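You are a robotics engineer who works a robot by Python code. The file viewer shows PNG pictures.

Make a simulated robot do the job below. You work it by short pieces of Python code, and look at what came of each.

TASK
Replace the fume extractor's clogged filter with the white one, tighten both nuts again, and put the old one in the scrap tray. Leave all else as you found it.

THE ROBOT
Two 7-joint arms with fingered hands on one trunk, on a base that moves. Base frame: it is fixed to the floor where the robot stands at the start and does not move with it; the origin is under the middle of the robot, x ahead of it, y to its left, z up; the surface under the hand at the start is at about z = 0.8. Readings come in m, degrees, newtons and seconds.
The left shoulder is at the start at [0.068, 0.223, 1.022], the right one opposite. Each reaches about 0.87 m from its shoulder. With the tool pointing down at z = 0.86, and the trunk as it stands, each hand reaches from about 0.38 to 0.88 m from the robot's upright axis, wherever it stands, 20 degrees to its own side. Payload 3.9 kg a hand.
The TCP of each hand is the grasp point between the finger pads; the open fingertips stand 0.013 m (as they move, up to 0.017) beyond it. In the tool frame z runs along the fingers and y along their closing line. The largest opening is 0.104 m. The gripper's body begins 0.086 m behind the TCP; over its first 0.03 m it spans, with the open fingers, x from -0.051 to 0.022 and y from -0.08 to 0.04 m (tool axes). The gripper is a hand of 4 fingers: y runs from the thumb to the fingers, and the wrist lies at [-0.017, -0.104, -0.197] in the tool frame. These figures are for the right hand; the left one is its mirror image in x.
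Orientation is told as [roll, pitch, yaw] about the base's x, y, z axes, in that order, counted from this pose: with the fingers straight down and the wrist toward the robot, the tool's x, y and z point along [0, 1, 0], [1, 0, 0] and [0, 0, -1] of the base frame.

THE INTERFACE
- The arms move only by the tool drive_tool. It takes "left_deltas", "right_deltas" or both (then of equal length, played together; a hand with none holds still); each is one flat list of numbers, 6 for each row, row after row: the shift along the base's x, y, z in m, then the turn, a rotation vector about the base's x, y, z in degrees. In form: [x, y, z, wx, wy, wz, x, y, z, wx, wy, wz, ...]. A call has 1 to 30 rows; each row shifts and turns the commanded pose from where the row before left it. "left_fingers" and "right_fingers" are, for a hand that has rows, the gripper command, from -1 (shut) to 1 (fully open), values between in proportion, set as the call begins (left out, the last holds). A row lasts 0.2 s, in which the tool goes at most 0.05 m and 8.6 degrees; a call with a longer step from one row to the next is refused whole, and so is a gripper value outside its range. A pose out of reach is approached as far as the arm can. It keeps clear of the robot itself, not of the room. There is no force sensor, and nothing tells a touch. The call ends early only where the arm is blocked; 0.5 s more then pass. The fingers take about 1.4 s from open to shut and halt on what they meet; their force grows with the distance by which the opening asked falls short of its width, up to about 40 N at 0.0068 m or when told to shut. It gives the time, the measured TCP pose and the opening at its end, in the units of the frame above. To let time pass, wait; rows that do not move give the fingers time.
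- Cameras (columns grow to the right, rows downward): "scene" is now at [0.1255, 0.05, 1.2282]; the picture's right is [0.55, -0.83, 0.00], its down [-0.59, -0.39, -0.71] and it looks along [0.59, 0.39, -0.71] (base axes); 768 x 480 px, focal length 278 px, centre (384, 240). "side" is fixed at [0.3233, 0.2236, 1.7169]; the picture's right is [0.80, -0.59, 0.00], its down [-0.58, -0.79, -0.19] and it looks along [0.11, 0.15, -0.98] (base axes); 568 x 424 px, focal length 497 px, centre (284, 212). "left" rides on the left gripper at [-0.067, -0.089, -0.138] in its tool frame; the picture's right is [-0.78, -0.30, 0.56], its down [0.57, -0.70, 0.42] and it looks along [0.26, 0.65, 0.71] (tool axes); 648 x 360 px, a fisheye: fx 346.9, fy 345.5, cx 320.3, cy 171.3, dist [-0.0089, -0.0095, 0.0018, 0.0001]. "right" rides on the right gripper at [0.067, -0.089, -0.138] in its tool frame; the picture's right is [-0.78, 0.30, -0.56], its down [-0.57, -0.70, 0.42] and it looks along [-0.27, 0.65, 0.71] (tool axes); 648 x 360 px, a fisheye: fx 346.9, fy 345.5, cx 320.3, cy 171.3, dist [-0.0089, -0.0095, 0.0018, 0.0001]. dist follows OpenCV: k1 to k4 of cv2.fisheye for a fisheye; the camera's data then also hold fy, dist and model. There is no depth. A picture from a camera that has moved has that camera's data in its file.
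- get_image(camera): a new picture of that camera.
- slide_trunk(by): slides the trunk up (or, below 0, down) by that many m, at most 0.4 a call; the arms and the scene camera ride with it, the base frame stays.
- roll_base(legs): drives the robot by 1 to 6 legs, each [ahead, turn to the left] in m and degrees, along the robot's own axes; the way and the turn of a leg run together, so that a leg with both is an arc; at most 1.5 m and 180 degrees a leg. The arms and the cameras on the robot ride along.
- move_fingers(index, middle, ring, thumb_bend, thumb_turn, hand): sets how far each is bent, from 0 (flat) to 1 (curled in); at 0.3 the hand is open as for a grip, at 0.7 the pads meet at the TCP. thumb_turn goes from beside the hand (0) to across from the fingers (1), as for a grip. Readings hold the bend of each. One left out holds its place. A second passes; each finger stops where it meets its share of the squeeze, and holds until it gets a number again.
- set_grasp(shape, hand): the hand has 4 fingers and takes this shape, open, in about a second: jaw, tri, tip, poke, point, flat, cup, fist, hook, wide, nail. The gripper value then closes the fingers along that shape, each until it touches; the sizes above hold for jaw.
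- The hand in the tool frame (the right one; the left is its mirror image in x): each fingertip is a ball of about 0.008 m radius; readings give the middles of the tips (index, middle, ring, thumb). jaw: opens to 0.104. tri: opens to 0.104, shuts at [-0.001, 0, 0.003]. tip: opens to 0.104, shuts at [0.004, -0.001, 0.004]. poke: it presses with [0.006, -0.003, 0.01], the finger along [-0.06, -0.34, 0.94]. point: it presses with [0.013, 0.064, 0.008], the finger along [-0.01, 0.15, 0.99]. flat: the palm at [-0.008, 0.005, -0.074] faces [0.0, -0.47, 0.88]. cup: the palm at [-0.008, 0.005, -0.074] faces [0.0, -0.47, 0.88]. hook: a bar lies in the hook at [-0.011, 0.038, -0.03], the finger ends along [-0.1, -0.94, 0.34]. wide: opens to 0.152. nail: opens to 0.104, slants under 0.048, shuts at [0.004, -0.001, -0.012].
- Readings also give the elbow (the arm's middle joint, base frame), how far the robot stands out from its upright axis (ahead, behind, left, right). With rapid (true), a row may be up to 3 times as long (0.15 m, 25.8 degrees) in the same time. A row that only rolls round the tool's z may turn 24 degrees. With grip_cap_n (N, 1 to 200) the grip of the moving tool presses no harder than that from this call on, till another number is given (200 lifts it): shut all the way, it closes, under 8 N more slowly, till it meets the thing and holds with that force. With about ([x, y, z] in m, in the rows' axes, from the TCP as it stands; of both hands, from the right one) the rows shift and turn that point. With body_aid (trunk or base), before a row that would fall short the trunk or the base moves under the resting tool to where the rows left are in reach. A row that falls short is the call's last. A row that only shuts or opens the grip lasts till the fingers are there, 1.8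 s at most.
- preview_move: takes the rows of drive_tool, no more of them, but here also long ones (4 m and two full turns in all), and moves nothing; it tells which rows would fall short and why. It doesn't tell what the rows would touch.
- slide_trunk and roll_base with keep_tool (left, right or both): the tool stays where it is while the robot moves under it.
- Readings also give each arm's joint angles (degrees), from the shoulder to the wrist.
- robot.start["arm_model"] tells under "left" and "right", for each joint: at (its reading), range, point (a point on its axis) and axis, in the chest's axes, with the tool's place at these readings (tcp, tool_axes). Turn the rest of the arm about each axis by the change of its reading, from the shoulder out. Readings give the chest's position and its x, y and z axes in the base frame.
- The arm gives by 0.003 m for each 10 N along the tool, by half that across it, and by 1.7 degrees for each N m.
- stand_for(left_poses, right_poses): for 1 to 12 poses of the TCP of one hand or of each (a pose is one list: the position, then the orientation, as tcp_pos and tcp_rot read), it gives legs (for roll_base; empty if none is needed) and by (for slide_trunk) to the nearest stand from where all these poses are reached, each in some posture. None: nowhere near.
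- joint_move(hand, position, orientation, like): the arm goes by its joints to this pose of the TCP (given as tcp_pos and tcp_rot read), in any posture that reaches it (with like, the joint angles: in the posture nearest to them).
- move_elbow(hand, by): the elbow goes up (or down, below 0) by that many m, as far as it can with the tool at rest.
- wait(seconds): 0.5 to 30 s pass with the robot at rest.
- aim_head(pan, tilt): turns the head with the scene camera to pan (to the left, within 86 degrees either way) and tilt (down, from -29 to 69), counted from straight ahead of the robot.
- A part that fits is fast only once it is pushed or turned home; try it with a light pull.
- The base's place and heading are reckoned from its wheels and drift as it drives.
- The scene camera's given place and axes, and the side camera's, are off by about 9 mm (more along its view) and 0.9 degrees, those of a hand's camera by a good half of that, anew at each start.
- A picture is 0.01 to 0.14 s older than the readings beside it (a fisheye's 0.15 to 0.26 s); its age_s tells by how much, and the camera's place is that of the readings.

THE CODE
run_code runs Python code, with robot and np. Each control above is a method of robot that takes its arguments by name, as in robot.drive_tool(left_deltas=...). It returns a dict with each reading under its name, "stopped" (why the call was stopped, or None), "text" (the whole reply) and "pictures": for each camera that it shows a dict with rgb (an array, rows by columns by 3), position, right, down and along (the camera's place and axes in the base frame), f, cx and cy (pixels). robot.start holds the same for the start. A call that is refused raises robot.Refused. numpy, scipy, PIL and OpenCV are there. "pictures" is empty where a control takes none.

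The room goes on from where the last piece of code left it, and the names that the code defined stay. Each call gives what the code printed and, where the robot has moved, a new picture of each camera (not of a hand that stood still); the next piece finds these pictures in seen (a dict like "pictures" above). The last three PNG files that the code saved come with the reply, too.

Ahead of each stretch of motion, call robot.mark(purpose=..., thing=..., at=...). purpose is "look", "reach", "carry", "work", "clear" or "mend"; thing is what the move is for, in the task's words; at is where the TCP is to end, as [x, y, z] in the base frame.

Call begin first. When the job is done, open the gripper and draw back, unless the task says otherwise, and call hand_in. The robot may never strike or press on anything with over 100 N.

Request:
begin()

```text
The code runs in /workdir/runs/start0.
time_s: 0.0
left_tcp_pos: [0.3496, 0.4949, 1.0378]
left_tcp_rot: [0.0, 0.0, 0.0]
left_gripper_width: 0.1035
left_shape: jaw
left_bend: [0.3, 0.3, 0.3, 0.3, 0.98]
left_fingertips: [[-0.0122, 0.0588, 0.0031], [0.0119, 0.0605, 0.0036], [0.0353, 0.0602, 0.0004], [-0.0001, -0.0602, 0.001]]
left_joint angles: [-5.1, 66.1, 62.1, 124.8, 85.8, -114.0, 13.8]
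left_elbow: [0.0679, 0.496, 0.9275]
right_tcp_pos: [0.6012, 0.0776, 1.0202]
right_tcp_rot: [0.0, 0.0, 0.0]
right_gripper_width: 0.1039
right_shape: jaw
right_bend: [0.3, 0.3, 0.3, 0.3, 0.98]
right_fingertips: [[0.0112, 0.0587, 0.0039], [-0.0106, 0.0594, 0.0044], [-0.0356, 0.059, 0.0003], [0.0002, -0.0607, 0.0011]]
right_joint angles: [106.1, 34.4, -67.6, 70.6, -106.1, 86.5, -121.5]
right_elbow: [0.3601, -0.2476, 1.1476]
trunk travel left (down, up): [-0.475, 0.465]
robot x, y, heading: [0.0009, -0.0023, 0.2]
stands out: [0.679, 0.235, 0.562, 0.315]
chest position: [-0.0003, 0.0004, 1.0212]
chest axes: [[1.0, 0.0, -0.0001], [0.0, 1.0, -0.0002], [0.0001, 0.0002, 1.0]]
head pan, tilt: [33.5, 45.1]
at 0 s; pictures: scene, right, left, side
```

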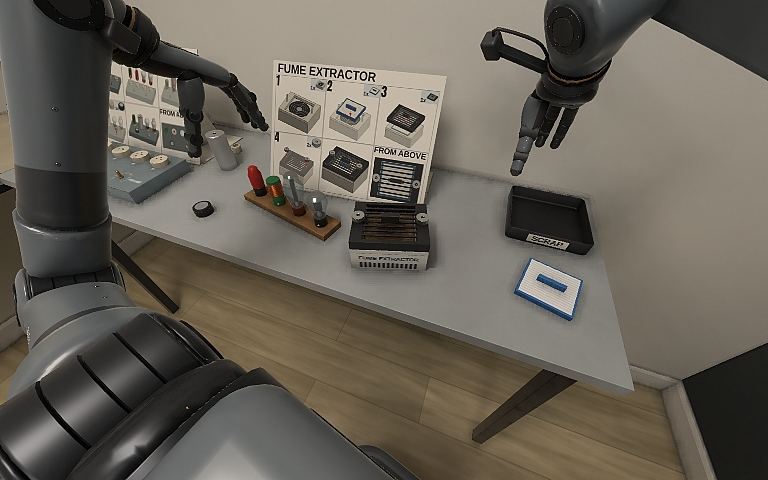

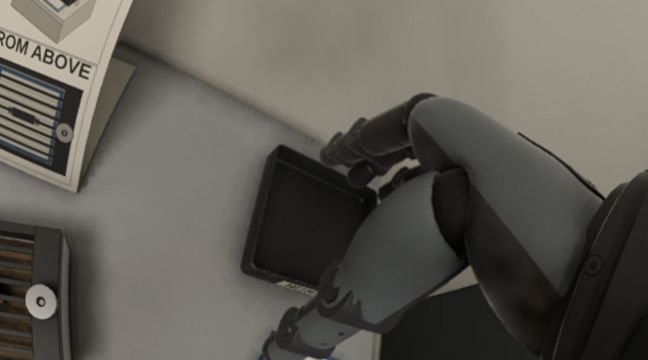

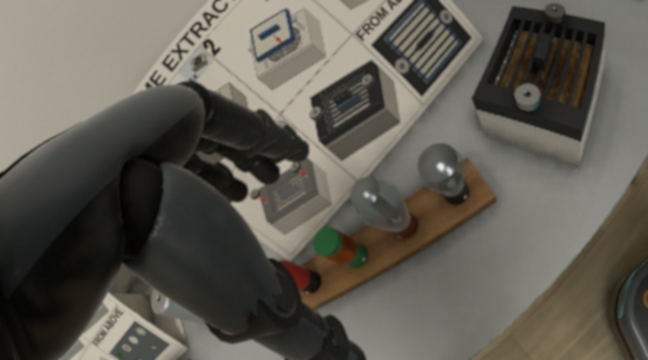

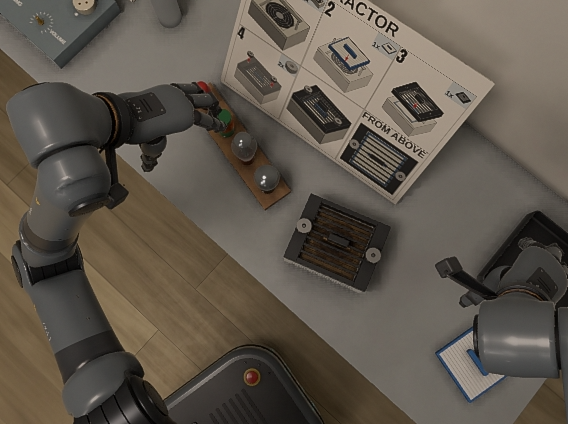

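```python
from PIL import Image
import cv2, os
def crop(p, box, s, name):
    im = Image.fromarray(p['rgb'] if isinstance(p,dict) else p).crop(box)
    im = im.resize((int(im.width*s), int(im.height*s)), Image.LANCZOS); im.save(name); return im
S0 = robot.start['pictures']
for k,v in S0.items():
    print(k, {a:(b if a!='rgb' else b.shape) for a,b in v.items()})
print(robot.start.keys())
print(robot.start['arm_model'])
crop(S0['scene'], (260,50,460,290), 5, 'a.png')
crop(S0['side'], (210,0,500,300), 4, 'b.png')
crop(S0['left'], (180,0,648,260), 2.7, 'c.png')
print(os.getcwd(), os.listdir('.'))
```

```text
scene {'position': array([0.1255, 0.05  , 1.2282]), 'right': array([ 5.518e-01, -8.339e-01,  1.000e-04]), 'down': array([-0.5904, -0.3908, -0.7062]), 'along': array([ 0.589 ,  0.3897, -0.708 ]), 'f': 277.9, 'cx': 384.0, 'cy': 240.0, 'age_s': 0.077, 'rgb': (480, 768, 3)}
right {'position': array([0.5132, 0.1438, 1.1574]), 'right': array([ 0.2954, -0.7763,  0.5569]), 'down': array([-0.701 , -0.5722, -0.4257]), 'along': array([ 0.6491, -0.2647, -0.7132]), 'f': 346.9, 'cx': 320.3, 'cy': 171.3, 'fy': 345.5, 'dist': array([-0.0089, -0.0095,  0.0018,  0.0001]), 'model': 'fisheye', 'age_s': 0.213, 'rgb': (360, 648, 3)}
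left {'position': array([0.2587, 0.4282, 1.1743]), 'right': array([-0.2978, -0.7748, -0.5577]), 'down': array([-0.7005,  0.5742, -0.4238]), 'along': array([ 0.6486,  0.2645, -0.7137]), 'f': 346.9, 'cx': 320.3, 'cy': 171.3, 'fy': 345.5, 'dist': array([-0.0089, -0.0095,  0.0018,  0.0001]), 'model': 'fisheye', 'age_s': 0.187, 'rgb': (360, 648, 3)}
side {'position': array([0.3233, 0.2236, 1.7169]), 'right': array([ 0.8048, -0.5935,  0.    ]), 'down': array([-0.5826, -0.79  , -0.191 ]), 'along': array([ 0.1134,  0.1538, -0.9816]), 'f': 497.3, 'cx': 284.0, 'cy': 212.0, 'age_s': 0.089, 'rgb': (424, 568, 3)}
dict_keys(['stopped', 'text', 'time_s', 'left_tcp_pos', 'left_tcp_rot', 'left_gripper_width', 'left_shape', 'left_bend', 'left_fingertips', 'left_joint angles', 'left_elbow', 'right_tcp_pos', 'right_tcp_rot', 'right_gripper_width', 'right_shape', 'right_bend', 'right_fingertips', 'right_joint angles', 'right_elbow', 'trunk travel left (down, up)', 'robot x, y, heading', 'stands out', 'chest position', 'chest axes', 'head pan, tilt', 'pictures', 'arm_model'])
{'left': {'at': [-5.07, 66.09, 62.08, 124.85, 85.83, -113.97, 13.76], 'range': [[-66.0, 170.0], [-23.0, 147.0], [-147.0, 147.0], [2.0, 144.0], [-164.0, 164.0], [-115.0, 115.0], [-172.0, 172.0]], 'point': [[0.0699, 0.1534, 0.0001], [0.068, 0.2228, 0.0002], [0.063, 0.3021, -0.0347], [0.0669, 0.498, -0.0934], [0.125, 0.503, 0.0034], [0.2443, 0.5123, 0.2112], [0.2774, 0.5123, 0.1673]], 'axis': [[0.0, -0.9553, -0.2957], [0.9961, 0.0261, -0.0843], [0.0581, -0.9135, 0.4027], [0.849, -0.167, -0.5013], [-0.4642, 0.2175, -0.8586], [-0.1901, -0.9713, -0.1433], [-0.6019, -0.0001, 0.7986]], 'slides': [False, False, False, False, False, False, False], 'tcp': [0.3488, 0.4956, 0.0147], 'tool_axes': [[0.0001, 1.0, 0.0002], [1.0, -0.0001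, 0.0001], [0.0001, 0.0002, -1.0]]}, 'right': {'at': [106.06, 34.45, -67.57, 70.63, -106.05, 86.51, -121.52], 'range': [[-66.0, 170.0], [-23.0, 147.0], [-147.0, 147.0], [2.0, 144.0], [-164.0, 164.0], [-115.0, 115.0], [-172.0, 172.0]], 'point': [[0.0699, -0.1537, 0.0001], [0.0896, -0.2155, 0.0251], [0.1692, -0.2333, 0.0546], [0.3596, -0.2459, 0.1283], [0.4333, -0.1685, 0.1652], [0.4965, 0.0609, 0.1952], [0.5296, 0.0609, 0.1513]], 'axis': [[0.0, -0.9554, 0.2953], [0.2768, -0.2838, -0.9181], [0.9176, -0.2054, 0.3402], [-0.3647, -0.095, 0.9263], [0.4534, 0.8508, 0.2657], [-0.6808, 0.523, -0.5129], [0.6019, 0.0002, -0.7986]], 'slides': [False, False, False, False, False, False, False], 'tcp': [0.601, 0.0777, -0.0013], 'tool_axes': [[0.0, 1.0, 0.0003], [1.0, 0.0, 0.0001], [0.0001, 0.0003, -1.0]]}}
/workdir/runs/start0 ['now.json', '.link', '.new', 'a.png', '.mark', 'c.png', '.shown', 'printed.txt', 'pics', 'b.png']
at 0 s; pictures: a.png, b.png, c.png
```

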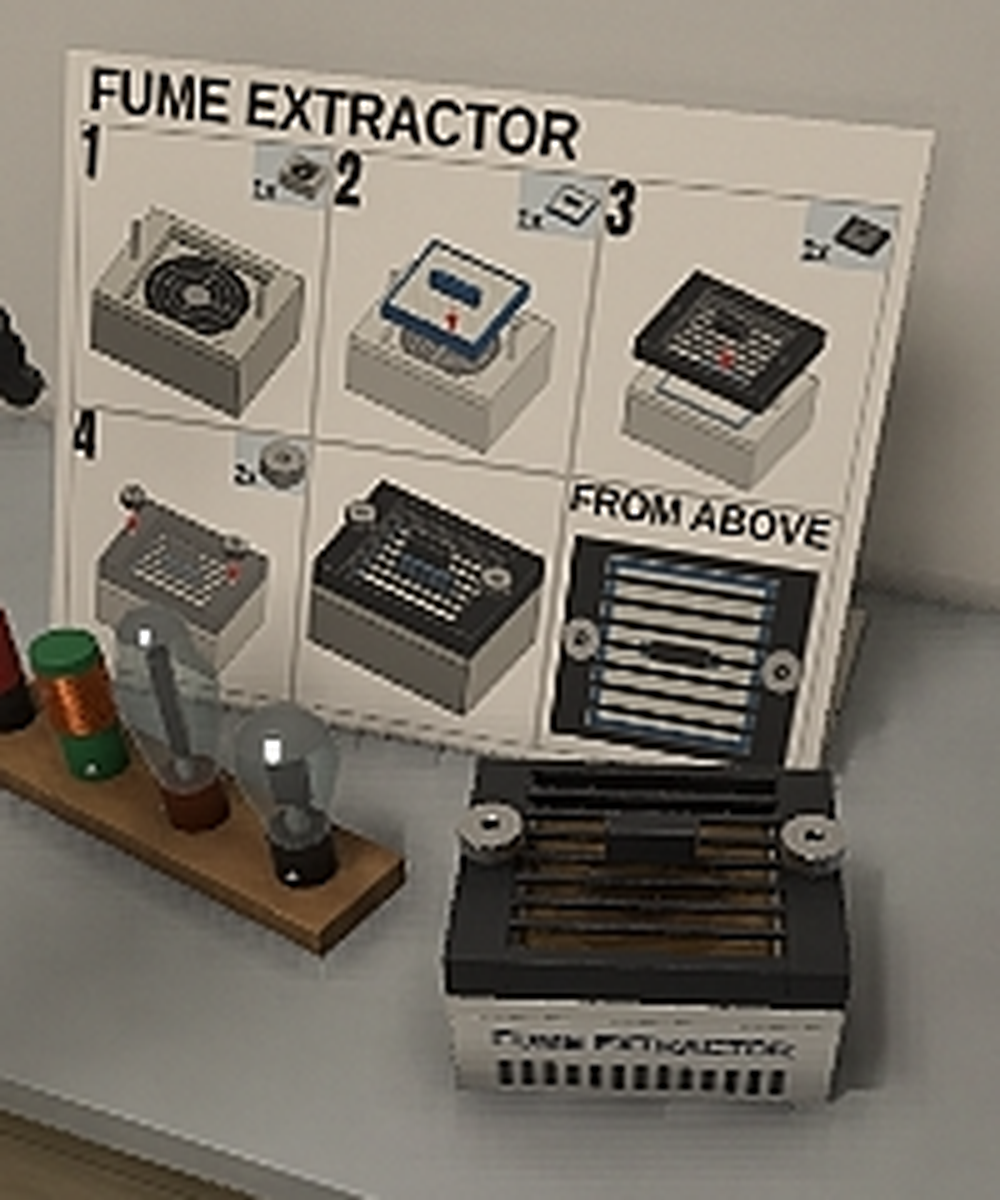

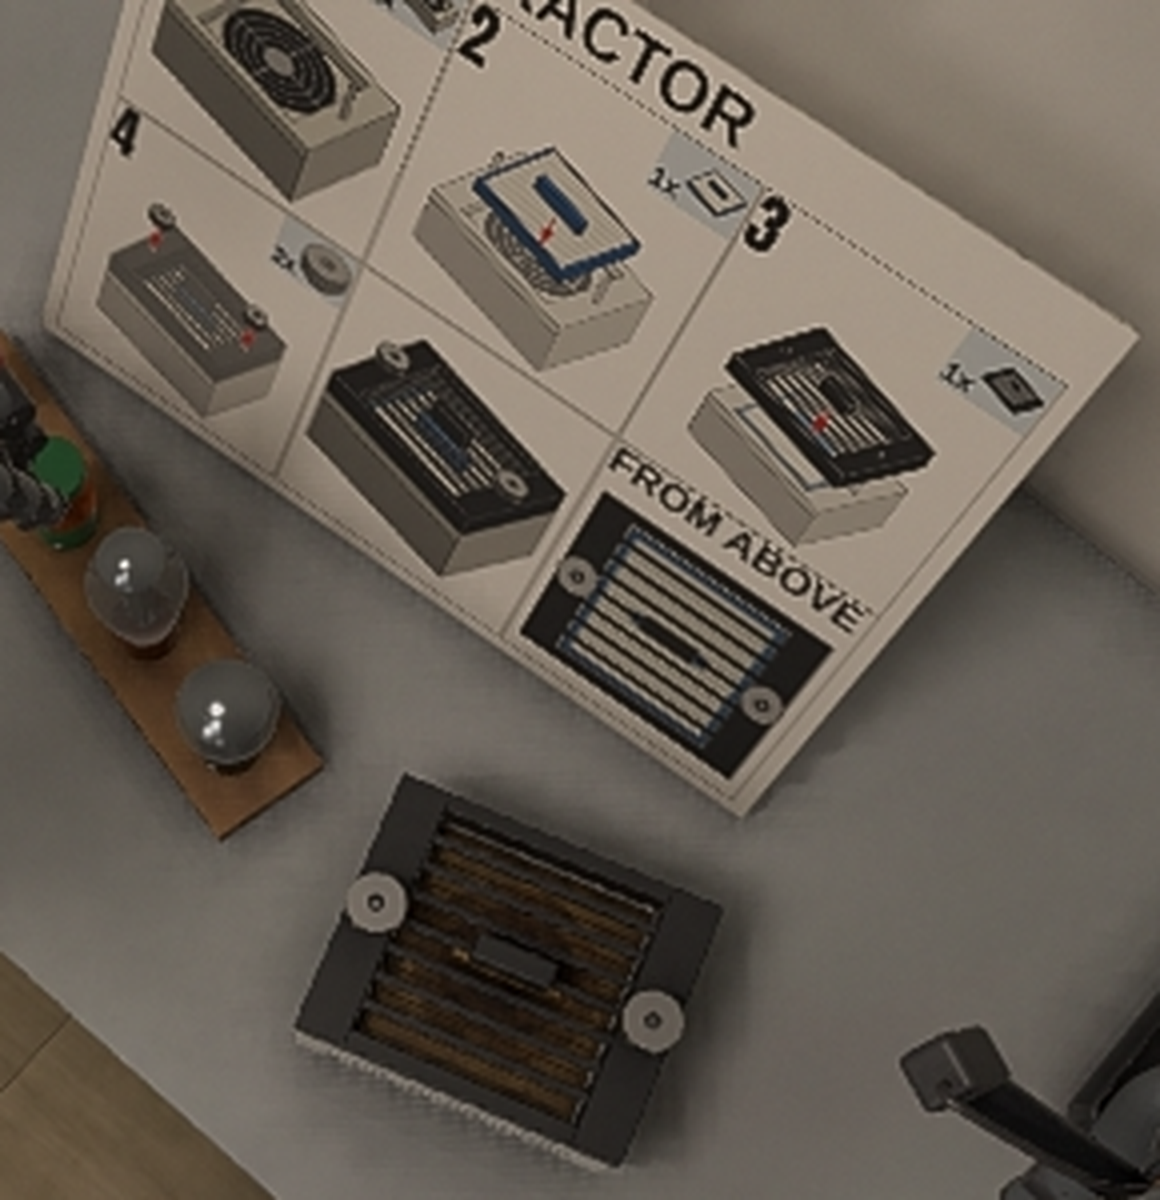

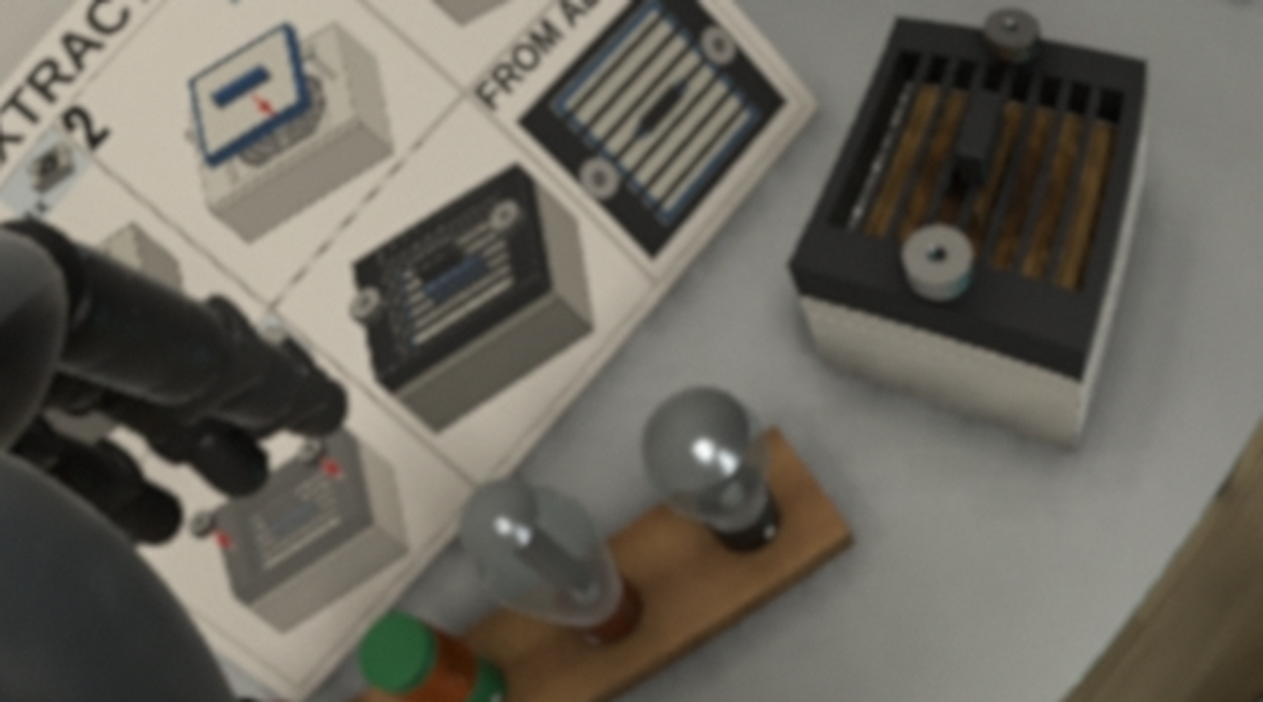

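```python
from scipy.spatial.transform import Rotation as Rot
from scipy.optimize import least_squares
def axes(p):
    M=np.array([p['right'],p['down'],p['along']],float).T
    U,_,Vt=np.linalg.svd(M); return U@Vt
def ray(p,u,v):
    if p.get('model')=='fisheye':
        x=(u-p['cx'])/p['f']; y=(v-p['cy'])/p['fy']; rd=np.hypot(x,y); k=p['dist']; th=rd
        for _ in range(20): th=rd/(1+k[0]*th**2+k[1]*th**4+k[2]*th**6+k[3]*th**8)
        d=np.array([np.sin(th)*x/max(rd,1e-9),np.sin(th)*y/max(rd,1e-9),np.cos(th)])
    else:
        d=np.array([(u-p['cx'])/p['f'],(v-p['cy'])/p['f'],1.]); d/=np.linalg.norm(d)
    return np.array(p['position'],float), axes(p)@d
def proj(p,X):
    X=np.atleast_2d(X); c=(X-np.array(p['position']))@axes(p)
    if p.get('model')=='fisheye':
        r=np.hypot(c[:,0],c[:,1]); th=np.arctan2(r,c[:,2]); k=p['dist']
        rd=th*(1+k[0]*th**2+k[1]*th**4+k[2]*th**6+k[3]*th**8)
        o=np.c_[p['cx']+p['f']*rd*c[:,0]/np.maximum(r,1e-9),p['cy']+p['fy']*rd*c[:,1]/np.maximum(r,1e-9)]
    else: o=np.c_[p['cx']+p['f']*c[:,0]/c[:,2],p['cy']+p['f']*c[:,1]/c[:,2]]
    return o if len(o)>1 else o[0]
def onz(p,u,v,z):
    o,d=ray(p,u,v); return o+d*(z-o[2])/d[2]
def tri(obs):
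    A=np.zeros((3,3));b=np.zeros(3);R=[ray(*o) for o in obs]
    for o,d in R:
        M=np.eye(3)-np.outer(d,d);A+=M;b+=M@o
    X=np.linalg.solve(A,b)
    return X,[round(float(np.linalg.norm(np.cross(X-o,d))),4) for o,d in R]
def grab(cam,n=6):
    ims=[]
    for i in range(n):
        r=robot.get_image(camera=cam); p=r['pictures'][cam]; ims.append(p['rgb'].astype(float))
    p=dict(p); p['rgb']=np.clip(np.mean(ims,0),0,255).round().astype(np.uint8); return p
from PIL import ImageDraw
def zoom(p,box,s,name,gain=1.0,gamma=1.0,pts=None,step=10,lines=None):
    a=(np.clip(p['rgb']/255.*gain,0,1)**gamma*255).astype(np.uint8)
    im=Image.fromarray(a).crop(box); im=im.resize((int(im.width*s),int(im.height*s)),Image.BICUBIC)
    d=ImageDraw.Draw(im)
    T=lambda u,v:((u-box[0]+0.5)*s,(v-box[1]+0.5)*s)
    for u in range((box[0]//step+1)*step,box[2],step):
        x,_=T(u,0); d.line([x,0,x,8],fill=(255,255,0)); d.text((x+2,8),str(u),fill=(255,255,0))
    for v in range((box[1]//step+1)*step,box[3],step):
        _,y=T(0,v); d.line([0,y,8,y],fill=(255,255,0)); d.text((10,y-5),str(v),fill=(255,255,0))
    if pts is not None:
        for u,v in np.atleast_2d(pts):
            x,y=T(u,v); d.ellipse([x-2,y-2,x+2,y+2],fill=(255,0,0))
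    if lines is not None:
        for L in lines: d.line([T(u,v) for u,v in L],fill=(0,255,0),width=1)
    im.save(name)
np.set_printoptions(precision=4,suppress=True,linewidth=150)
P0={c:grab(c) for c in ['scene','side','left','right']}
zoom(P0['scene'],(340,190,445,280),10,'a.png',1.2,0.7)
zoom(P0['side'],(275,185,400,300),8,'b.png',1.4,0.7)
zoom(P0['left'],(460,0,620,175),6,'c.png',1.2,0.7)
```

```text
at 0 s; pictures: a.png, b.png, c.png
```

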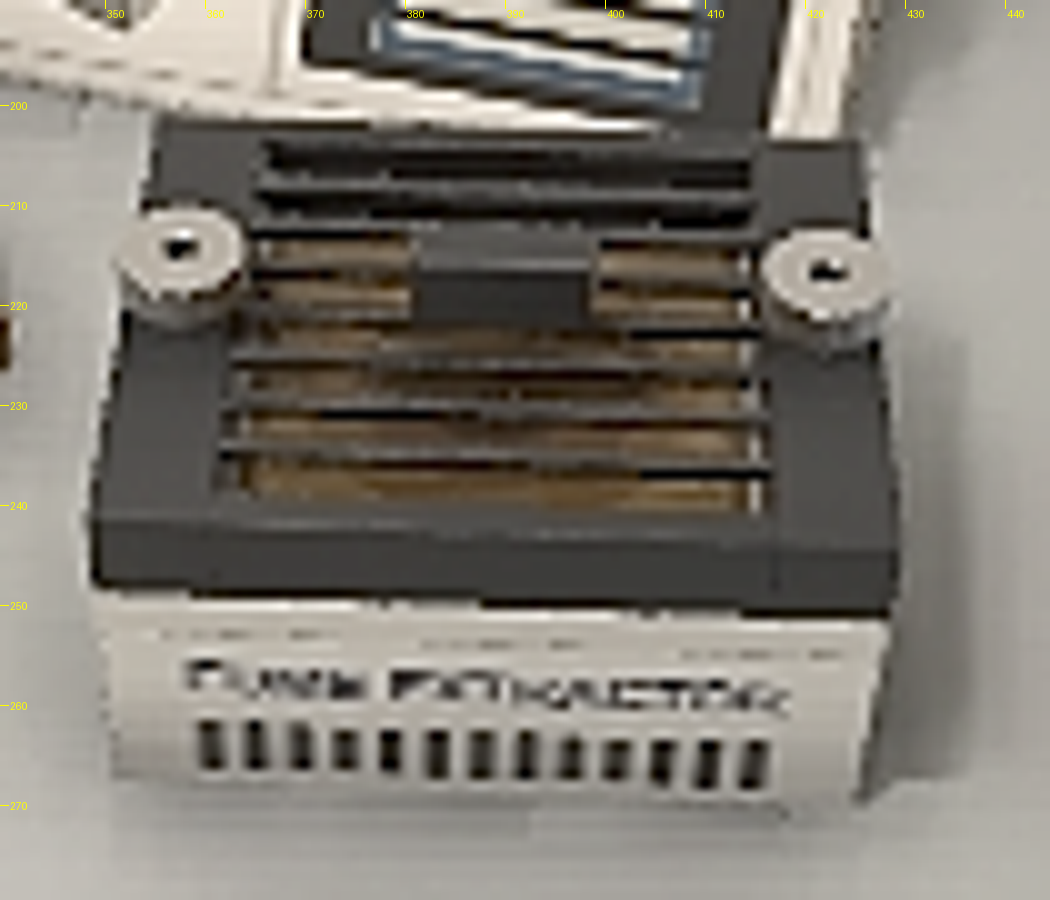

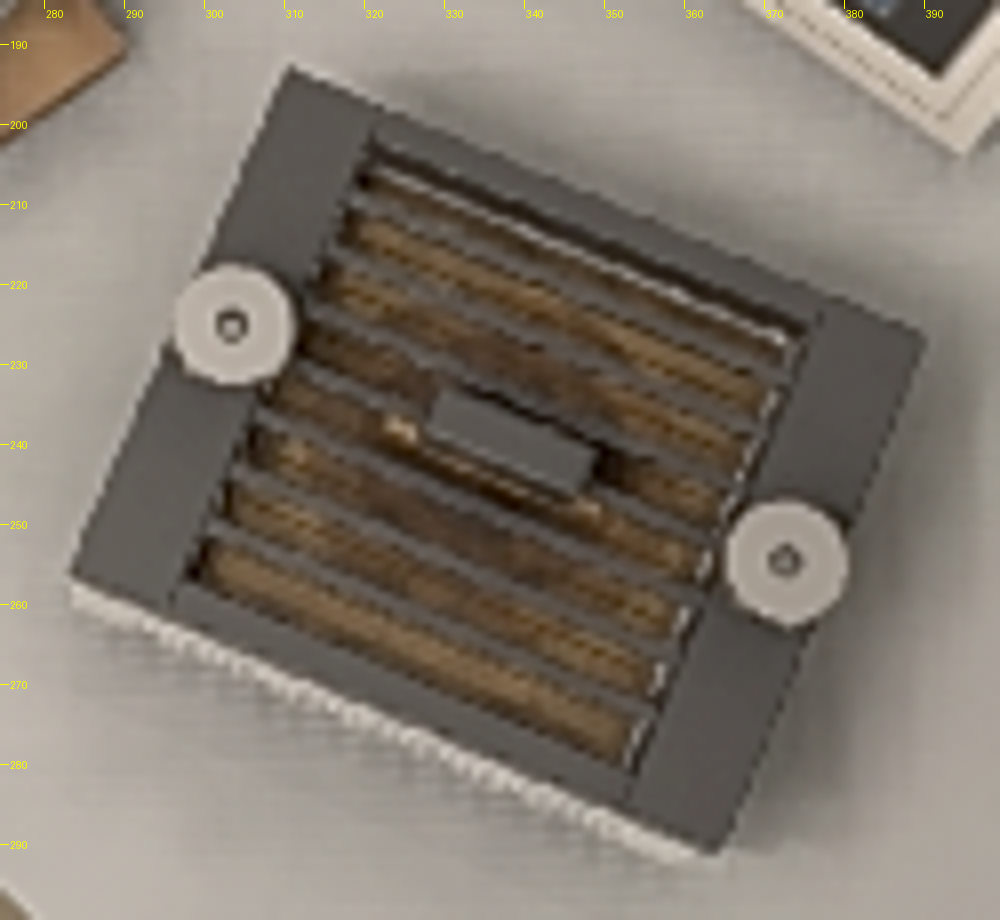

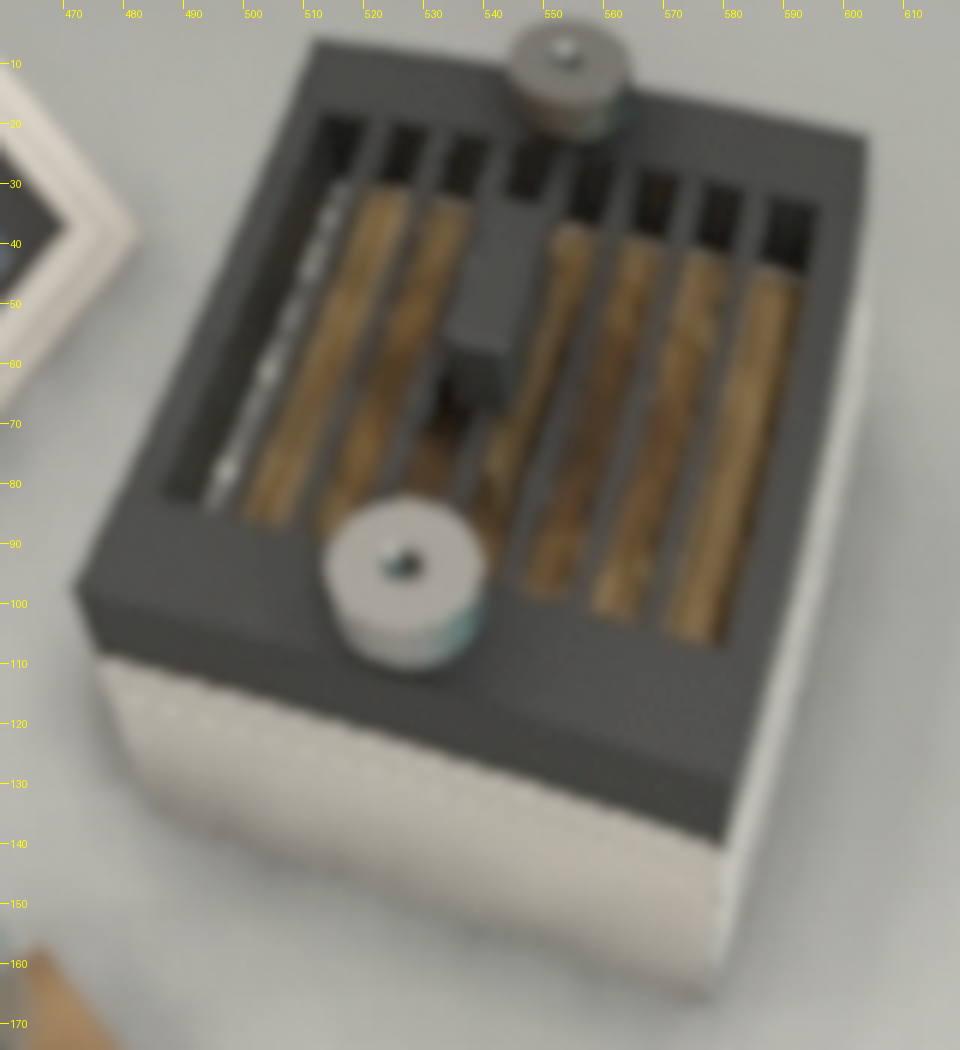

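```python
zoom(P0['scene'],(495,175,610,330),6,'a.png',1.2,0.7)
zoom(P0['right'],(0,170,130,360),5,'b.png',1.4,0.7)
zoom(P0['side'],(420,200,568,424),4.5,'c.png',1.4,0.7)
```

```text
at 0 s; pictures: a.png, b.png, c.png
```

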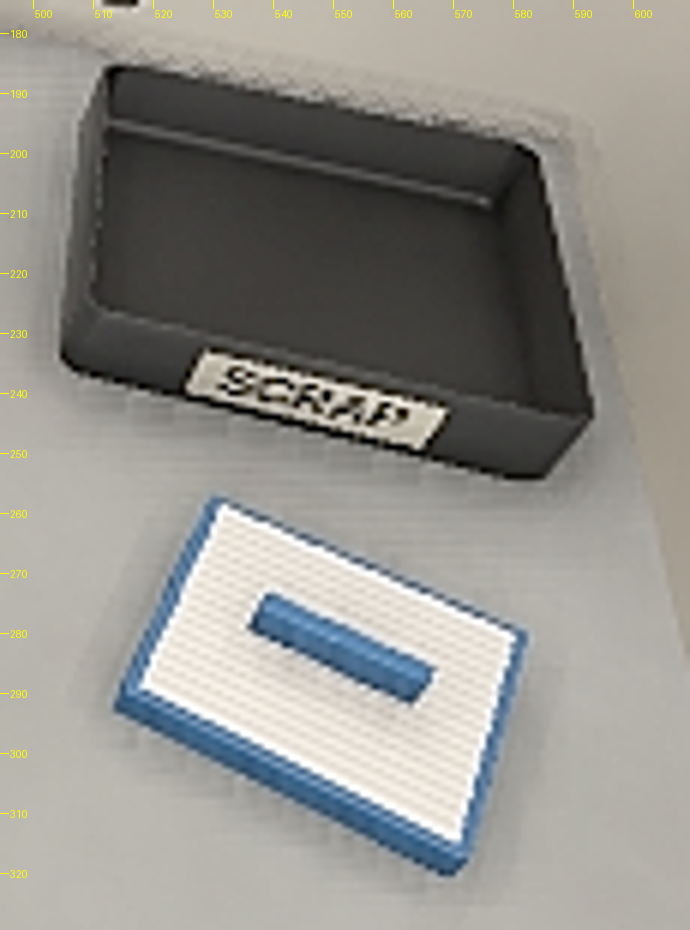

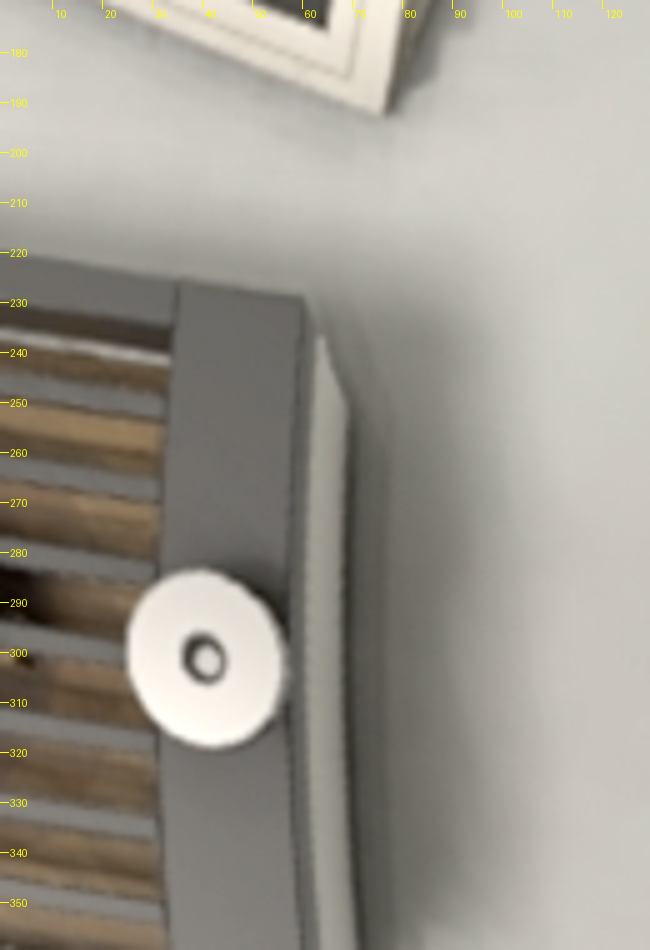

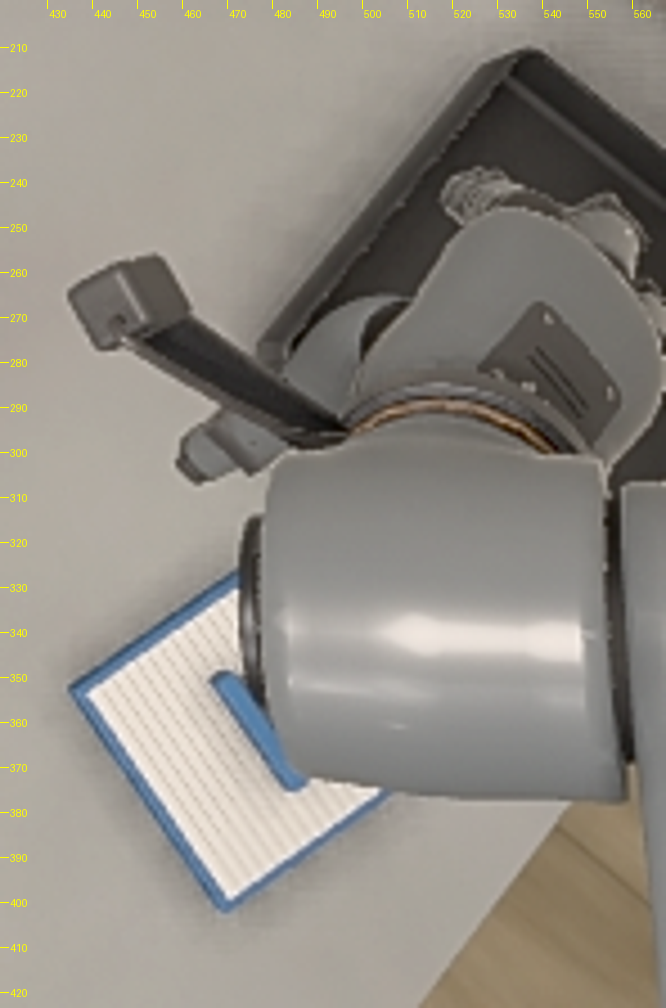

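```python
obs={
'BL':dict(scene=(355.0,201.3),side=(310.8,192.3),left=(471.5,97.3)),
'BR':dict(scene=(425.4,203.6),side=(390.3,226.3),left=(511.5,6.0),right=(60.2,228.8)),
'FL':dict(scene=(348.2,241.3),side=(283.0,256.3),left=(581.5,129.5)),
'FR':dict(scene=(429.3,244.5),side=(364.3,291.3),left=(604,21.8)),
'nL':dict(scene=(357.6,214.3),side=(303.5,225.0),left=(526.8,93.5)),
'nR':dict(scene=(422,216.6),side=(372.7,254.6),left=(554,8.5),right=(40.5,301)),
'card':dict(side=(394.5,204),left=(482.3,37.8),right=(76.5,192.5)),
'bodyFLbot':dict(scene=(350.6,267.3),left=(578,165.5)),
'covFLbot':dict(scene=(348.7,248.2),left=(580.3,141)),
'hFL':dict(scene=(380.5,216.2),side=(327.2,238.4),left=(544,57.7)),
'hBL':dict(scene=(380.7,212.3),side=(329.5,233),left=(533.8,56)),
'hFR':dict(scene=(399,216.8),side=(347.2,247),left=(549.7,34.5)),
'fFL':dict(scene=(513.7,290),side=(434.8,352.5)),
'fFR':dict(scene=(572,317.5),side=(469.7,402.2)),
}
for k,o in obs.items():
    print(k,*tri([(P0[c],*uv) for c,uv in o.items()]))
def adj(p,e):
    q=dict(p); M=Rot.from_rotvec(e[3:6]).as_matrix()@axes(p)
    q['position']=np.array(p['position'])+e[:3]; q['right'],q['down'],q['along']=M.T; return q
cams=['scene','side','left','right']; sig={'scene':(.006,.009),'side':(.006,.009),'left':(.003,.005),'right':(.003,.005)}
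names=list(obs)
def res(x):
    r=[]
    C={c:adj(P0[c],x[6*i:6*i+6]) for i,c in enumerate(cams)}
    for i,c in enumerate(cams): r+=list(x[6*i:6*i+3]/sig[c][0])+list(x[6*i+3:6*i+6]/sig[c][1])
    X=dict(zip(names,x[24:].reshape(-1,3)))
    for k,o in obs.items():
        for c,uv in o.items(): r+=list((proj(C[c],X[k])-uv)/0.5)
    for a,b in [('BL','BR'),('BL','FL'),('BL','FR'),('nL','nR'),('fFL','fFR'),('card','bodyFLbot')]: r.append((X[a][2]-X[b][2])/0.0005)
    return np.array(r)
x0=np.r_[np.zeros(24),np.concatenate([tri([(P0[c],*uv) for c,uv in o.items()])[0] for o in obs.values()])]
s=least_squares(res,x0); print(s.cost, s.x[:24].reshape(4,6))
X=dict(zip(names,s.x[24:].reshape(-1,3)))
for k in X: print(k,X[k])
E={c:s.x[6*i:6*i+6] for i,c in enumerate(cams)}
C0={c:adj(P0[c],E[c]) for c in cams}
```

```text
BL [0.4767 0.3523 0.8838] [0.0033, 0.0023, 0.0034]
BR [0.5532 0.2236 0.8816] [0.0071, 0.0043, 0.0046, 0.0081]
FL [0.374  0.2913 0.8848] [0.002, 0.0029, 0.0011]
FR [0.4448 0.1668 0.8895] [0.003, 0.0019, 0.0024]
nL [0.4312 0.3118 0.8983] [0.0022, 0.003, 0.0024]
nR [0.4965 0.203  0.896 ] [0.0069, 0.0052, 0.0053, 0.0088]
card [0.6077 0.2503 0.8108] [0.0073, 0.0025, 0.0058]
bodyFLbot [0.3728 0.2905 0.8142] [0.0002, 0.0002]
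covFLbot [0.3742 0.2906 0.8658] [0.0006, 0.0006]
hFL [0.4477 0.2703 0.9027] [0.0031, 0.0029, 0.0032]
hBL [0.4567 0.2759 0.9029] [0.0029, 0.0021, 0.0029]
hFR [0.4656 0.2408 0.9025] [0.0034, 0.0016, 0.0032]
fFL [0.4892 0.0118 0.8201] [0.0042, 0.0042]
fFR [ 0.4845 -0.0833  0.8234] [0.0062, 0.0062]
20.62848780116803 [[-0.0118 -0.0071  0.0133 -0.0051 -0.0014 -0.0097]
 [ 0.001  -0.0043  0.0007 -0.0003 -0.0046  0.004 ]
 [ 0.0055 -0.0007 -0.0064  0.0033  0.0059  0.004 ]
 [-0.0028  0.0036  0.0029  0.004   0.0003 -0.    ]]
BL [0.4822 0.3517 0.8785]
BR [0.5565 0.2236 0.8784]
FL [0.3783 0.2909 0.8783]
FR [0.4531 0.1627 0.8785]
nL [0.4361 0.3113 0.8929]
nR [0.4996 0.2026 0.893 ]
card [0.6102 0.2527 0.806 ]
bodyFLbot [0.3767 0.2911 0.8059]
covFLbot [0.3778 0.2918 0.8589]
hFL [0.4539 0.269  0.8961]
hBL [0.4631 0.2748 0.8961]
hFR [0.4731 0.239  0.8947]
fFL [0.4984 0.0007 0.809 ]
fFR [ 0.4948 -0.099   0.8091]
at 0 s; pictures: none, as the robot has not moved
```

```python
AM=robot.start['arm_model']
R0=np.array([[0,1,0],[1,0,0],[0,0,-1.]]).T
def Rtool(rpy): return Rot.from_euler('xyz',rpy,degrees=True).as_matrix()@R0
def fk(h,q,chest=np.array([0,0,1.0212]),full=False):
    m=AM[h]; R=np.eye(3); t=np.zeros(3); pts=[]
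    for i in range(7):
        a=np.array(m['axis'][i]); a/=np.linalg.norm(a); p=np.array(m['point'][i])
        pts.append(R@p+t+chest)
        Ri=Rot.from_rotvec(a*np.radians(q[i]-m['at'][i])).as_matrix()
        t=R@(p-Ri@p)+t; R=R@Ri
    P=R@np.array(m['tcp'])+t+chest; RR=R@np.array(m['tool_axes']).T
    return (P,RR,np.array(pts)) if full else (P,RR)
def ik(h,P,R,q0,chest=np.array([0,0,1.0212]),w=2e-4):
    rg=np.array(AM[h]['range'])
    def f(q):
        p,r=fk(h,q,chest); return np.r_[(p-P)*10,Rot.from_matrix(r@R.T).as_rotvec()*2,(q-q0)*w]
    s=least_squares(f,np.clip(q0,rg[:,0]+1.1,rg[:,1]-1.1),bounds=(rg[:,0]+1,rg[:,1]-1))
    return s.x,np.linalg.norm(s.fun[:6])
ZT=0.804
sc=C0['scene']; sd=C0['side']
print('table edge',onz(sc,112,220,ZT),onz(sc,400,316,ZT),onz(sc,633,389,ZT),onz(sc,588,195,ZT))
print('card bot',onz(sd,222,83,ZT),onz(sd,394.5,204,ZT))
print('card top R',tri([(sc,447,76),(sd,495,84)]))
print('bulb1',tri([(sc,317.5,200),(sd,267,178),(C0['left'],440,165)]))
print('bulb2',tri([(sc,292,179),(sd,244,146),(C0['left'],372,198)]))
print('rack',onz(sd,265.5,209,ZT+.012),onz(sd,290.5,192,ZT+.012))
print('filter',[onz(sc,*u,0.811) for u in [(513.7,290),(572,317.5),(582.5,279.5),(530,257)]])
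print('tray',[onz(sc,*u,0.835) for u in [(508,225),(594,243.5),(584,198.5),(512,185)]])
for h in ['right','left']:
  for n in ['nR','nL']:
    P=X[n].copy()
    for sgn in (1,-1):
        q=np.array(AM[h]['at']); st=robot.start[h+'_tcp_pos']
        for a in np.linspace(0,1,6): q,e=ik(h,np.array(st)*(1-a)+a*P,Rtool([0,0,0]),q)
        y=0
        while abs(y)<300:
            q2,e=ik(h,P,Rtool([0,0,y+10*sgn]),q)
            if e>0.01: break
            y+=10*sgn;q=q2
        print(h,n,y,q.round())
```

```text
table edge [0.1823 0.8538 0.804 ] [0.3382 0.1524 0.804 ] [ 0.4219 -0.1915  0.804 ] [ 0.9193 -0.0849  0.804 ]
card bot [0.4879 0.6441 0.804 ] [0.6104 0.2525 0.804 ]
card top R (array([0.7506, 0.2939, 1.067 ]), [0.0006, 0.0006])
bulb1 (array([0.4369, 0.4189, 0.8816]), [0.0009, 0.0025, 0.0023])
bulb2 (array([0.4337, 0.4834, 0.9107]), [0.0025, 0.005, 0.0054])
rack [0.4078 0.3855 0.816 ] [0.4643 0.3843 0.816 ]
filter [array([0.4962, 0.0009, 0.811 ]), array([ 0.4935, -0.0982,  0.811 ]), array([ 0.5933, -0.1037,  0.811 ]), array([ 0.5978, -0.0055,  0.811 ])]
tray [array([0.6414, 0.0592, 0.835 ]), array([ 0.6812, -0.1044,  0.835 ]), array([ 0.8407, -0.0692,  0.835 ]), array([0.8026, 0.0936, 0.835 ])]
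right nR 60 [  90.   25.  -66.   79.  -97.   61. -168.]
right nR -70 [116. -17. -85.  19. -95. 114. -60.]
right nL 60 [  97.    7.  -66.   67. -102.   62. -158.]
right nL -30 [ 122.  -22.  -75.   27. -105.  100.  -81.]
left nR 130 [ 140.   38. -140.  100.  144.  -89.  171.]
left nR -230 [ 107.   59.  -95.  104.  119. -114. -168.]
left nL 0 [-65.  96.  68. 143.  74. -58.  52.]
left nL -210 [ -63.  141.   69.  105.  126. -112. -165.]
at 0 s; pictures: none, as the robot has not moved
```

```python
st=robot.start
def pv(h,rows):
    r=robot.preview_move(**{h+'_deltas':[float(v) for v in np.ravel(rows)]}); return r
for h in ['right','left']:
  for n in ['nR','nL']:
    for sgn in (1,-1):
        d=X[n]-np.array(st[h+'_tcp_pos'])
        rows=[[d[0],d[1],d[2]+0.06,0,0,0],[0,0,-0.06,0,0,0]]+[[0,0,0,0,0,sgn*10]]*24
        r=pv(h,rows); print(h,n,sgn,r['text'][:700]); print()
```

```text
right nR 1 right hand would fall short: row 9, 10, 11, 12, 13, 14, 15, 16, 17, 18, 19, 20, 21, 22, 23, 24, 25, 26 (row 9: joint 7 at its end (1 is at the shoulder); short by 0.001 m and 7.0 degrees; no clear posture reaches the last pose from here; it does with the tool turned by [26.0, -15.0, 0.0] degrees about the base axes; with body_aid the robot looks for a place from which the rows are in reach)
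right fingertips at the last pose, as now bent (base frame): [[0.48, 0.146, 0.891], [0.46, 0.156, 0.89], [0.44, 0.169, 0.894], [0.53, 0.255, 0.893]]

right nR -1 right hand would fall short: row 8, 9, 10, 11, 12, 13, 14, 15, 16, 17, 18, 19, 20, 21, 22, 23, 24, 25, 26 (row 8: the arm would meet the robot's body; short by 0.0 m and 13.0 degrees; another posture of the arm reaches the last pose; with body_aid the robot looks for a place from which the rows are in reach)
right fingertips at the last pose, as now bent (base frame): [[0.46, 0.248, 0.891], [0.479, 0.26, 0.89], [0.5, 0.271, 0.894], [0.53, 0.151, 0.893]]

right nL 1 right hand would fall short: row 1, 2, 10, 11, 12, 13, 14, 15, 16, 17, 18, 19, 20, 21, 22, 23, 24, 25, 26 (row 1: the arm would meet the robot's body; short by 0.032 m and 0.0 degrees; no clear posture reaches the last pose from here; with body_aid the robot looks for a place from which the rows are in reach)
right fingertips at the last pose, as now bent (base frame): [[0.417, 0.254, 0.89], [0.396, 0.265, 0.889], [0.376, 0.278, 0.893], [0.466, 0.364, 0.892]]

right nL -1 right hand would fall short: row 1, 2, 3, 4, 5, 6, 7, 8, 9, 10, 11, 12, 13, 14, 15, 16, 17, 18, 19, 20, 21, 22, 23, 24, 25, 26 (row 1: the arm would meet the robot's body; short by 0.032 m and 0.0 degrees; another posture of the arm reaches the last pose; with body_aid the robot looks for a place from which the rows are in reach)
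right fingertips at the last pose, as now bent (base frame): [[0.396, 0.357, 0.89], [0.416, 0.369, 0.889], [0.437, 0.38, 0.893], [0.466, 0.26, 0.892]]

left nR 1 left hand would fall short: row 10, 11, 12, 13, 14, 15, 16, 17, 18, 19, 20, 21, 22, 23, 24, 25, 26 (row 10: joint 1, 2 at its end (1 is at the shoulder); short by 0.003 m and 10.0 degrees; another posture of the arm reaches the last pose; with body_aid the robot looks for a place from which the rows are in reach)
left fingertips at the last pose, as now bent (base frame): [[0.459, 0.158, 0.889], [0.478, 0.146, 0.888], [0.499, 0.134, 0.892], [0.529, 0.255, 0.891]]

left nR -1 left hand would fall short: row 15, 16, 17, 18, 19, 20, 21, 22, 23, 24, 25, 26 (row 15: joint 1, 2 at its end (1 is at the shoulder); short by 0.003 m and 7.0 degrees; the last pose is in reach with the trunk moved by 0.15 m; with body_aid the robot looks for a place from which the rows are in reach)
left fingertips at the last pose, as now bent (base frame): [[0.48, 0.26, 0.889], [0.459, 0.25, 0.888], [0.439, 0.238, 0.892], [0.529, 0.151, 0.891]]

left nL 1 left hand would fall short: row 2, 3, 4, 5, 6, 7, 16, 17, 18, 19, 20, 21, 22, 23, 24, 25, 26 (row 2: joint 1, 4 at its end (1 is at the shoulder); short by 0.01 m and 0.0 degrees; another posture of the arm reaches the last pose; with body_aid the robot looks for a place from which the rows are in reach)
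left fingertips at the last pose, as now bent (base frame): [[0.396, 0.267, 0.889], [0.415, 0.255, 0.888], [0.436, 0.243, 0.892], [0.465, 0.364, 0.891]]

left nL -1 left hand would fall short: row 2, 25, 26 (row 2: joint 1, 4 at its end (1 is at the shoulder); short by 0.01 m and 0.0 degrees; another posture of the arm reaches the last pose; with body_aid the robot looks for a place from which the rows are in reach)
left fingertips at the last pose, as now bent (base frame): [[0.416, 0.369, 0.889], [0.396, 0.359, 0.888], [0.375, 0.347, 0.892], [0.465, 0.26, 0.891]]
at 0 s; pictures: scene, side
```

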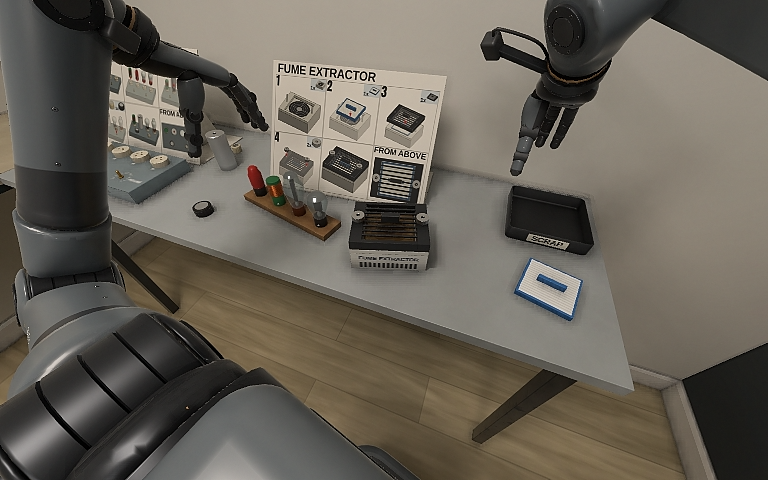

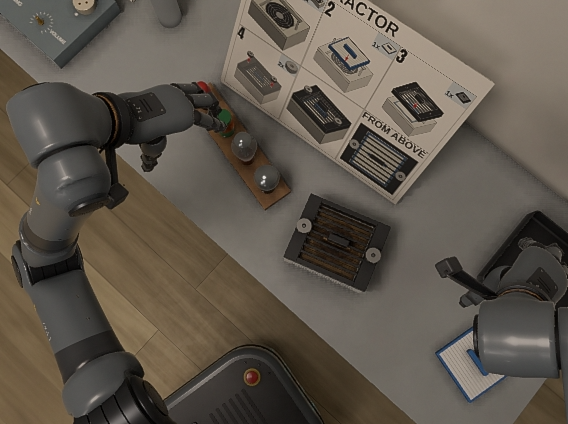

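```python
import time
def rotm(a,th):
    K=np.array([[0,-a[2],a[1]],[a[2],0,-a[0]],[-a[1],a[0],0]]); return np.eye(3)+np.sin(th)*K+(1-np.cos(th))*K@K
MA={h:(np.array(AM[h]['axis'])/np.linalg.norm(AM[h]['axis'],axis=1)[:,None],np.array(AM[h]['point']),np.array(AM[h]['at']),np.array(AM[h]['range']),np.array(AM[h]['tcp']),np.array(AM[h]['tool_axes']).T) for h in AM}
def fkj(h,q,cz):
    A,Pp,at,rg,tcp,TA=MA[h]; R=np.eye(3); t=np.array([0,0,cz]); pts=[];ax=[]
    for i in range(7):
        pts.append(R@Pp[i]+t); ax.append(R@A[i]); Ri=rotm(A[i],np.radians(q[i]-at[i])); t=R@(Pp[i]-Ri@Pp[i])+t; R=R@Ri
    P=R@tcp+t; pts=np.array(pts); ax=np.array(ax)
    return P,R@TA,np.r_[np.cross(ax,P-pts).T,ax.T],pts
def ik2(h,P,R,q,cz,null=0.15,it=40):
    rg=MA[h][3]; mid=rg.mean(1); hw=(rg[:,1]-rg[:,0])/2; q=np.array(q,float)
    for k in range(it):
        p,r,J,pts=fkj(h,q,cz); e=np.r_[P-p,Rot.from_matrix(R@r.T).as_rotvec()]
        Ji=J.T@np.linalg.inv(J@J.T+1e-5*np.eye(6)); u=(q-mid)/hw
        dq=Ji@e+((np.eye(7)-Ji@J)@(-null*u**5/np.radians(hw)) if k<it-6 else 0)
        dq*=min(1,0.3/max(abs(dq).max(),1e-9)); q=np.clip(q+np.degrees(dq),rg[:,0],rg[:,1])
    p,r,J,pts=fkj(h,q,cz); e=np.r_[P-p,Rot.from_matrix(R@r.T).as_rotvec()*0.2]
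    return q,np.linalg.norm(e),pts
t0=time.time()
for dz in [0.15,0.25,0.35]:
  cz=1.0212+dz
  for n in ['nR','nL']:
    h='left'; q=np.array(AM[h]['at']); s0=np.array(st[h+'_tcp_pos'])+[0,0,dz]
    for a in np.linspace(0,1,6): q,e,_=ik2(h,s0*(1-a)+a*X[n],Rtool([0,0,0]),q,cz)
    q00=q; out=[]
    for sgn in (1,-1):
        q=q00
        for y in range(0,241,20):
            q,e,pts=ik2(h,X[n],Rtool([0,0,y*sgn]),q,cz,it=25)
            if e>0.002: break
            if y%40==0: out.append((y*sgn,q.round(),pts[3].round(2)))
    print(dz,n)
    for o in sorted(out,key=lambda o:o[0]): print('  ',*o)
print(time.time()-t0)
```

```text
0.15 nR
   -80 [-64. 147.  29.  99.   7.  37.  70.] [0.24 0.4  1.3 ]
   -40 [-55. 141.  23. 120.  21.   0.  85.] [0.21 0.42 1.32]
   0 [-58. 142.  31. 130.  32. -36. 112.] [0.22 0.42 1.32]
   0 [-58. 142.  31. 130.  32. -36. 112.] [0.22 0.42 1.32]
0.15 nL
   -200 [  68.   75.  -77.  112.  107. -107. -148.] [0.26 0.46 1.19]
   -160 [  47.   76.  -51.  105.  116. -105. -119.] [0.22 0.47 1.15]
   -120 [ 24.  77. -24. 108. 116. -92. -89.] [0.17 0.49 1.12]
   -80 [ -1.  81.  -3. 119. 111. -68. -57.] [0.1  0.51 1.13]
   -40 [-26.  84.  10. 134.  81. -46.  -7.] [0.04 0.51 1.15]
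   0 [-23.  72.  -1. 142.  35. -62.  50.] [0.02 0.5  1.09]
   0 [-23.  72.  -1. 142.  35. -62.  50.] [0.02 0.5  1.09]
   40 [ -4.  63. -20. 141.  17. -96.  88.] [0.08 0.48 1.03]
0.25 nR
   -240 [  82.   46. -103.   99.   92.  -94. -172.] [0.35 0.34 1.28]
   -200 [  72.   46.  -87.   86.  105.  -99. -148.] [0.34 0.35 1.24]
   -160 [  59.   51.  -69.   83.  110.  -95. -119.] [0.31 0.39 1.2 ]
   -120 [ 47.  60. -57.  92. 110. -77. -88.] [0.26 0.43 1.19]
   -80 [ 39.  72. -58. 109. 102. -47. -50.] [0.21 0.47 1.21]
   -40 [ 24.  75. -54. 122.  49. -37.  20.] [0.16 0.49 1.19]
   0 [ 12.  60. -46. 124.  14. -64.  65.] [0.14 0.46 1.12]
   0 [ 12.  60. -46. 124.  14. -64.  65.] [0.14 0.46 1.12]
   40 [ 14.  41. -46. 117.   1. -97.  92.] [0.16 0.39 1.05]
0.25 nL
   -200 [  59.   67.  -80.  104.   97. -100. -151.] [0.27 0.44 1.24]
   -160 [  42.   68.  -56.   97.  105.  -98. -124.] [0.23 0.46 1.2 ]
   -120 [ 23.  70. -34. 101. 108. -85. -96.] [0.17 0.48 1.18]
   -80 [  4.  78. -23. 112. 105. -58. -65.] [0.11 0.5  1.2 ]
   -40 [-13.  83. -18. 126.  68. -33.  -5.] [0.06 0.51 1.22]
   0 [-21.  55. -14. 131.  19. -57.  41.] [0.01 0.45 1.11]
   0 [-21.  55. -14. 131.  19. -57.  41.] [0.01 0.45 1.11]
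   40 [-14.  34. -20. 127.  -8. -86.  70.] [0.03 0.38 1.03]
   80 [  -4.    8.  -16.  113.  -31. -108.   85.] [0.08 0.26 0.98]
   120 [  11.  -16.    7.   95.  -55. -115.  102.] [0.15 0.14 1.  ]
0.35 nR
   -200 [  63.   35.  -88.   70.   96.  -94. -154.] [0.34 0.32 1.27]
   -160 [  54.   39.  -73.   67.  104.  -89. -128.] [0.32 0.35 1.26]
   -120 [ 46.  50. -66.  78. 109. -70. -98.] [0.28 0.4  1.26]
   -80 [ 44.  64. -73.  96. 106. -37. -60.] [0.24 0.45 1.29]
   -40 [ 22.  64. -62. 107.  39. -28.  21.] [0.17 0.46 1.24]
   0 [  5.  46. -46. 108.   3. -54.  61.] [0.12 0.42 1.16]
   0 [  5.  46. -46. 108.   3. -54.  61.] [0.12 0.42 1.16]
   40 [  4.  26. -41. 100. -14. -82.  87.] [0.12 0.33 1.11]
   80 [  10.    5.  -30.   84.  -26. -102.  108.] [0.15 0.23 1.09]
   120 [  21.   -9.  -10.   65.  -30. -113.  134.] [0.2  0.16 1.12]
0.35 nL
   -200 [  52.   56.  -84.   90.   89.  -93. -155.] [0.28 0.42 1.29]
   -160 [  40.   57.  -63.   83.   98.  -91. -132.] [0.25 0.43 1.26]
   -120 [  26.   62.  -47.   87.  104.  -78. -105.] [0.19 0.46 1.25]
   -80 [ 13.  71. -42. 100. 104. -50. -74.] [0.14 0.49 1.27]
   -40 [ -4.  73. -37. 113.  60. -26.  -8.] [0.08 0.49 1.27]
   0 [-20.  41. -19. 115.  10. -47.  34.] [-0.    0.4   1.15]
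   0 [-20.  41. -19. 115.  10. -47.  34.] [-0.    0.4   1.15]
   40 [-18.  18. -18. 110. -21. -69.  64.] [0.  0.3 1.1]
   80 [ -8.   4. -14.  98. -35. -91.  92.] [0.06 0.23 1.08]
   120 [   6.   -8.   -0.   83.  -40. -109.  118.] [0.13 0.18 1.09]
2.856701374053955
at 0 s; pictures: none, as the robot has not moved
```

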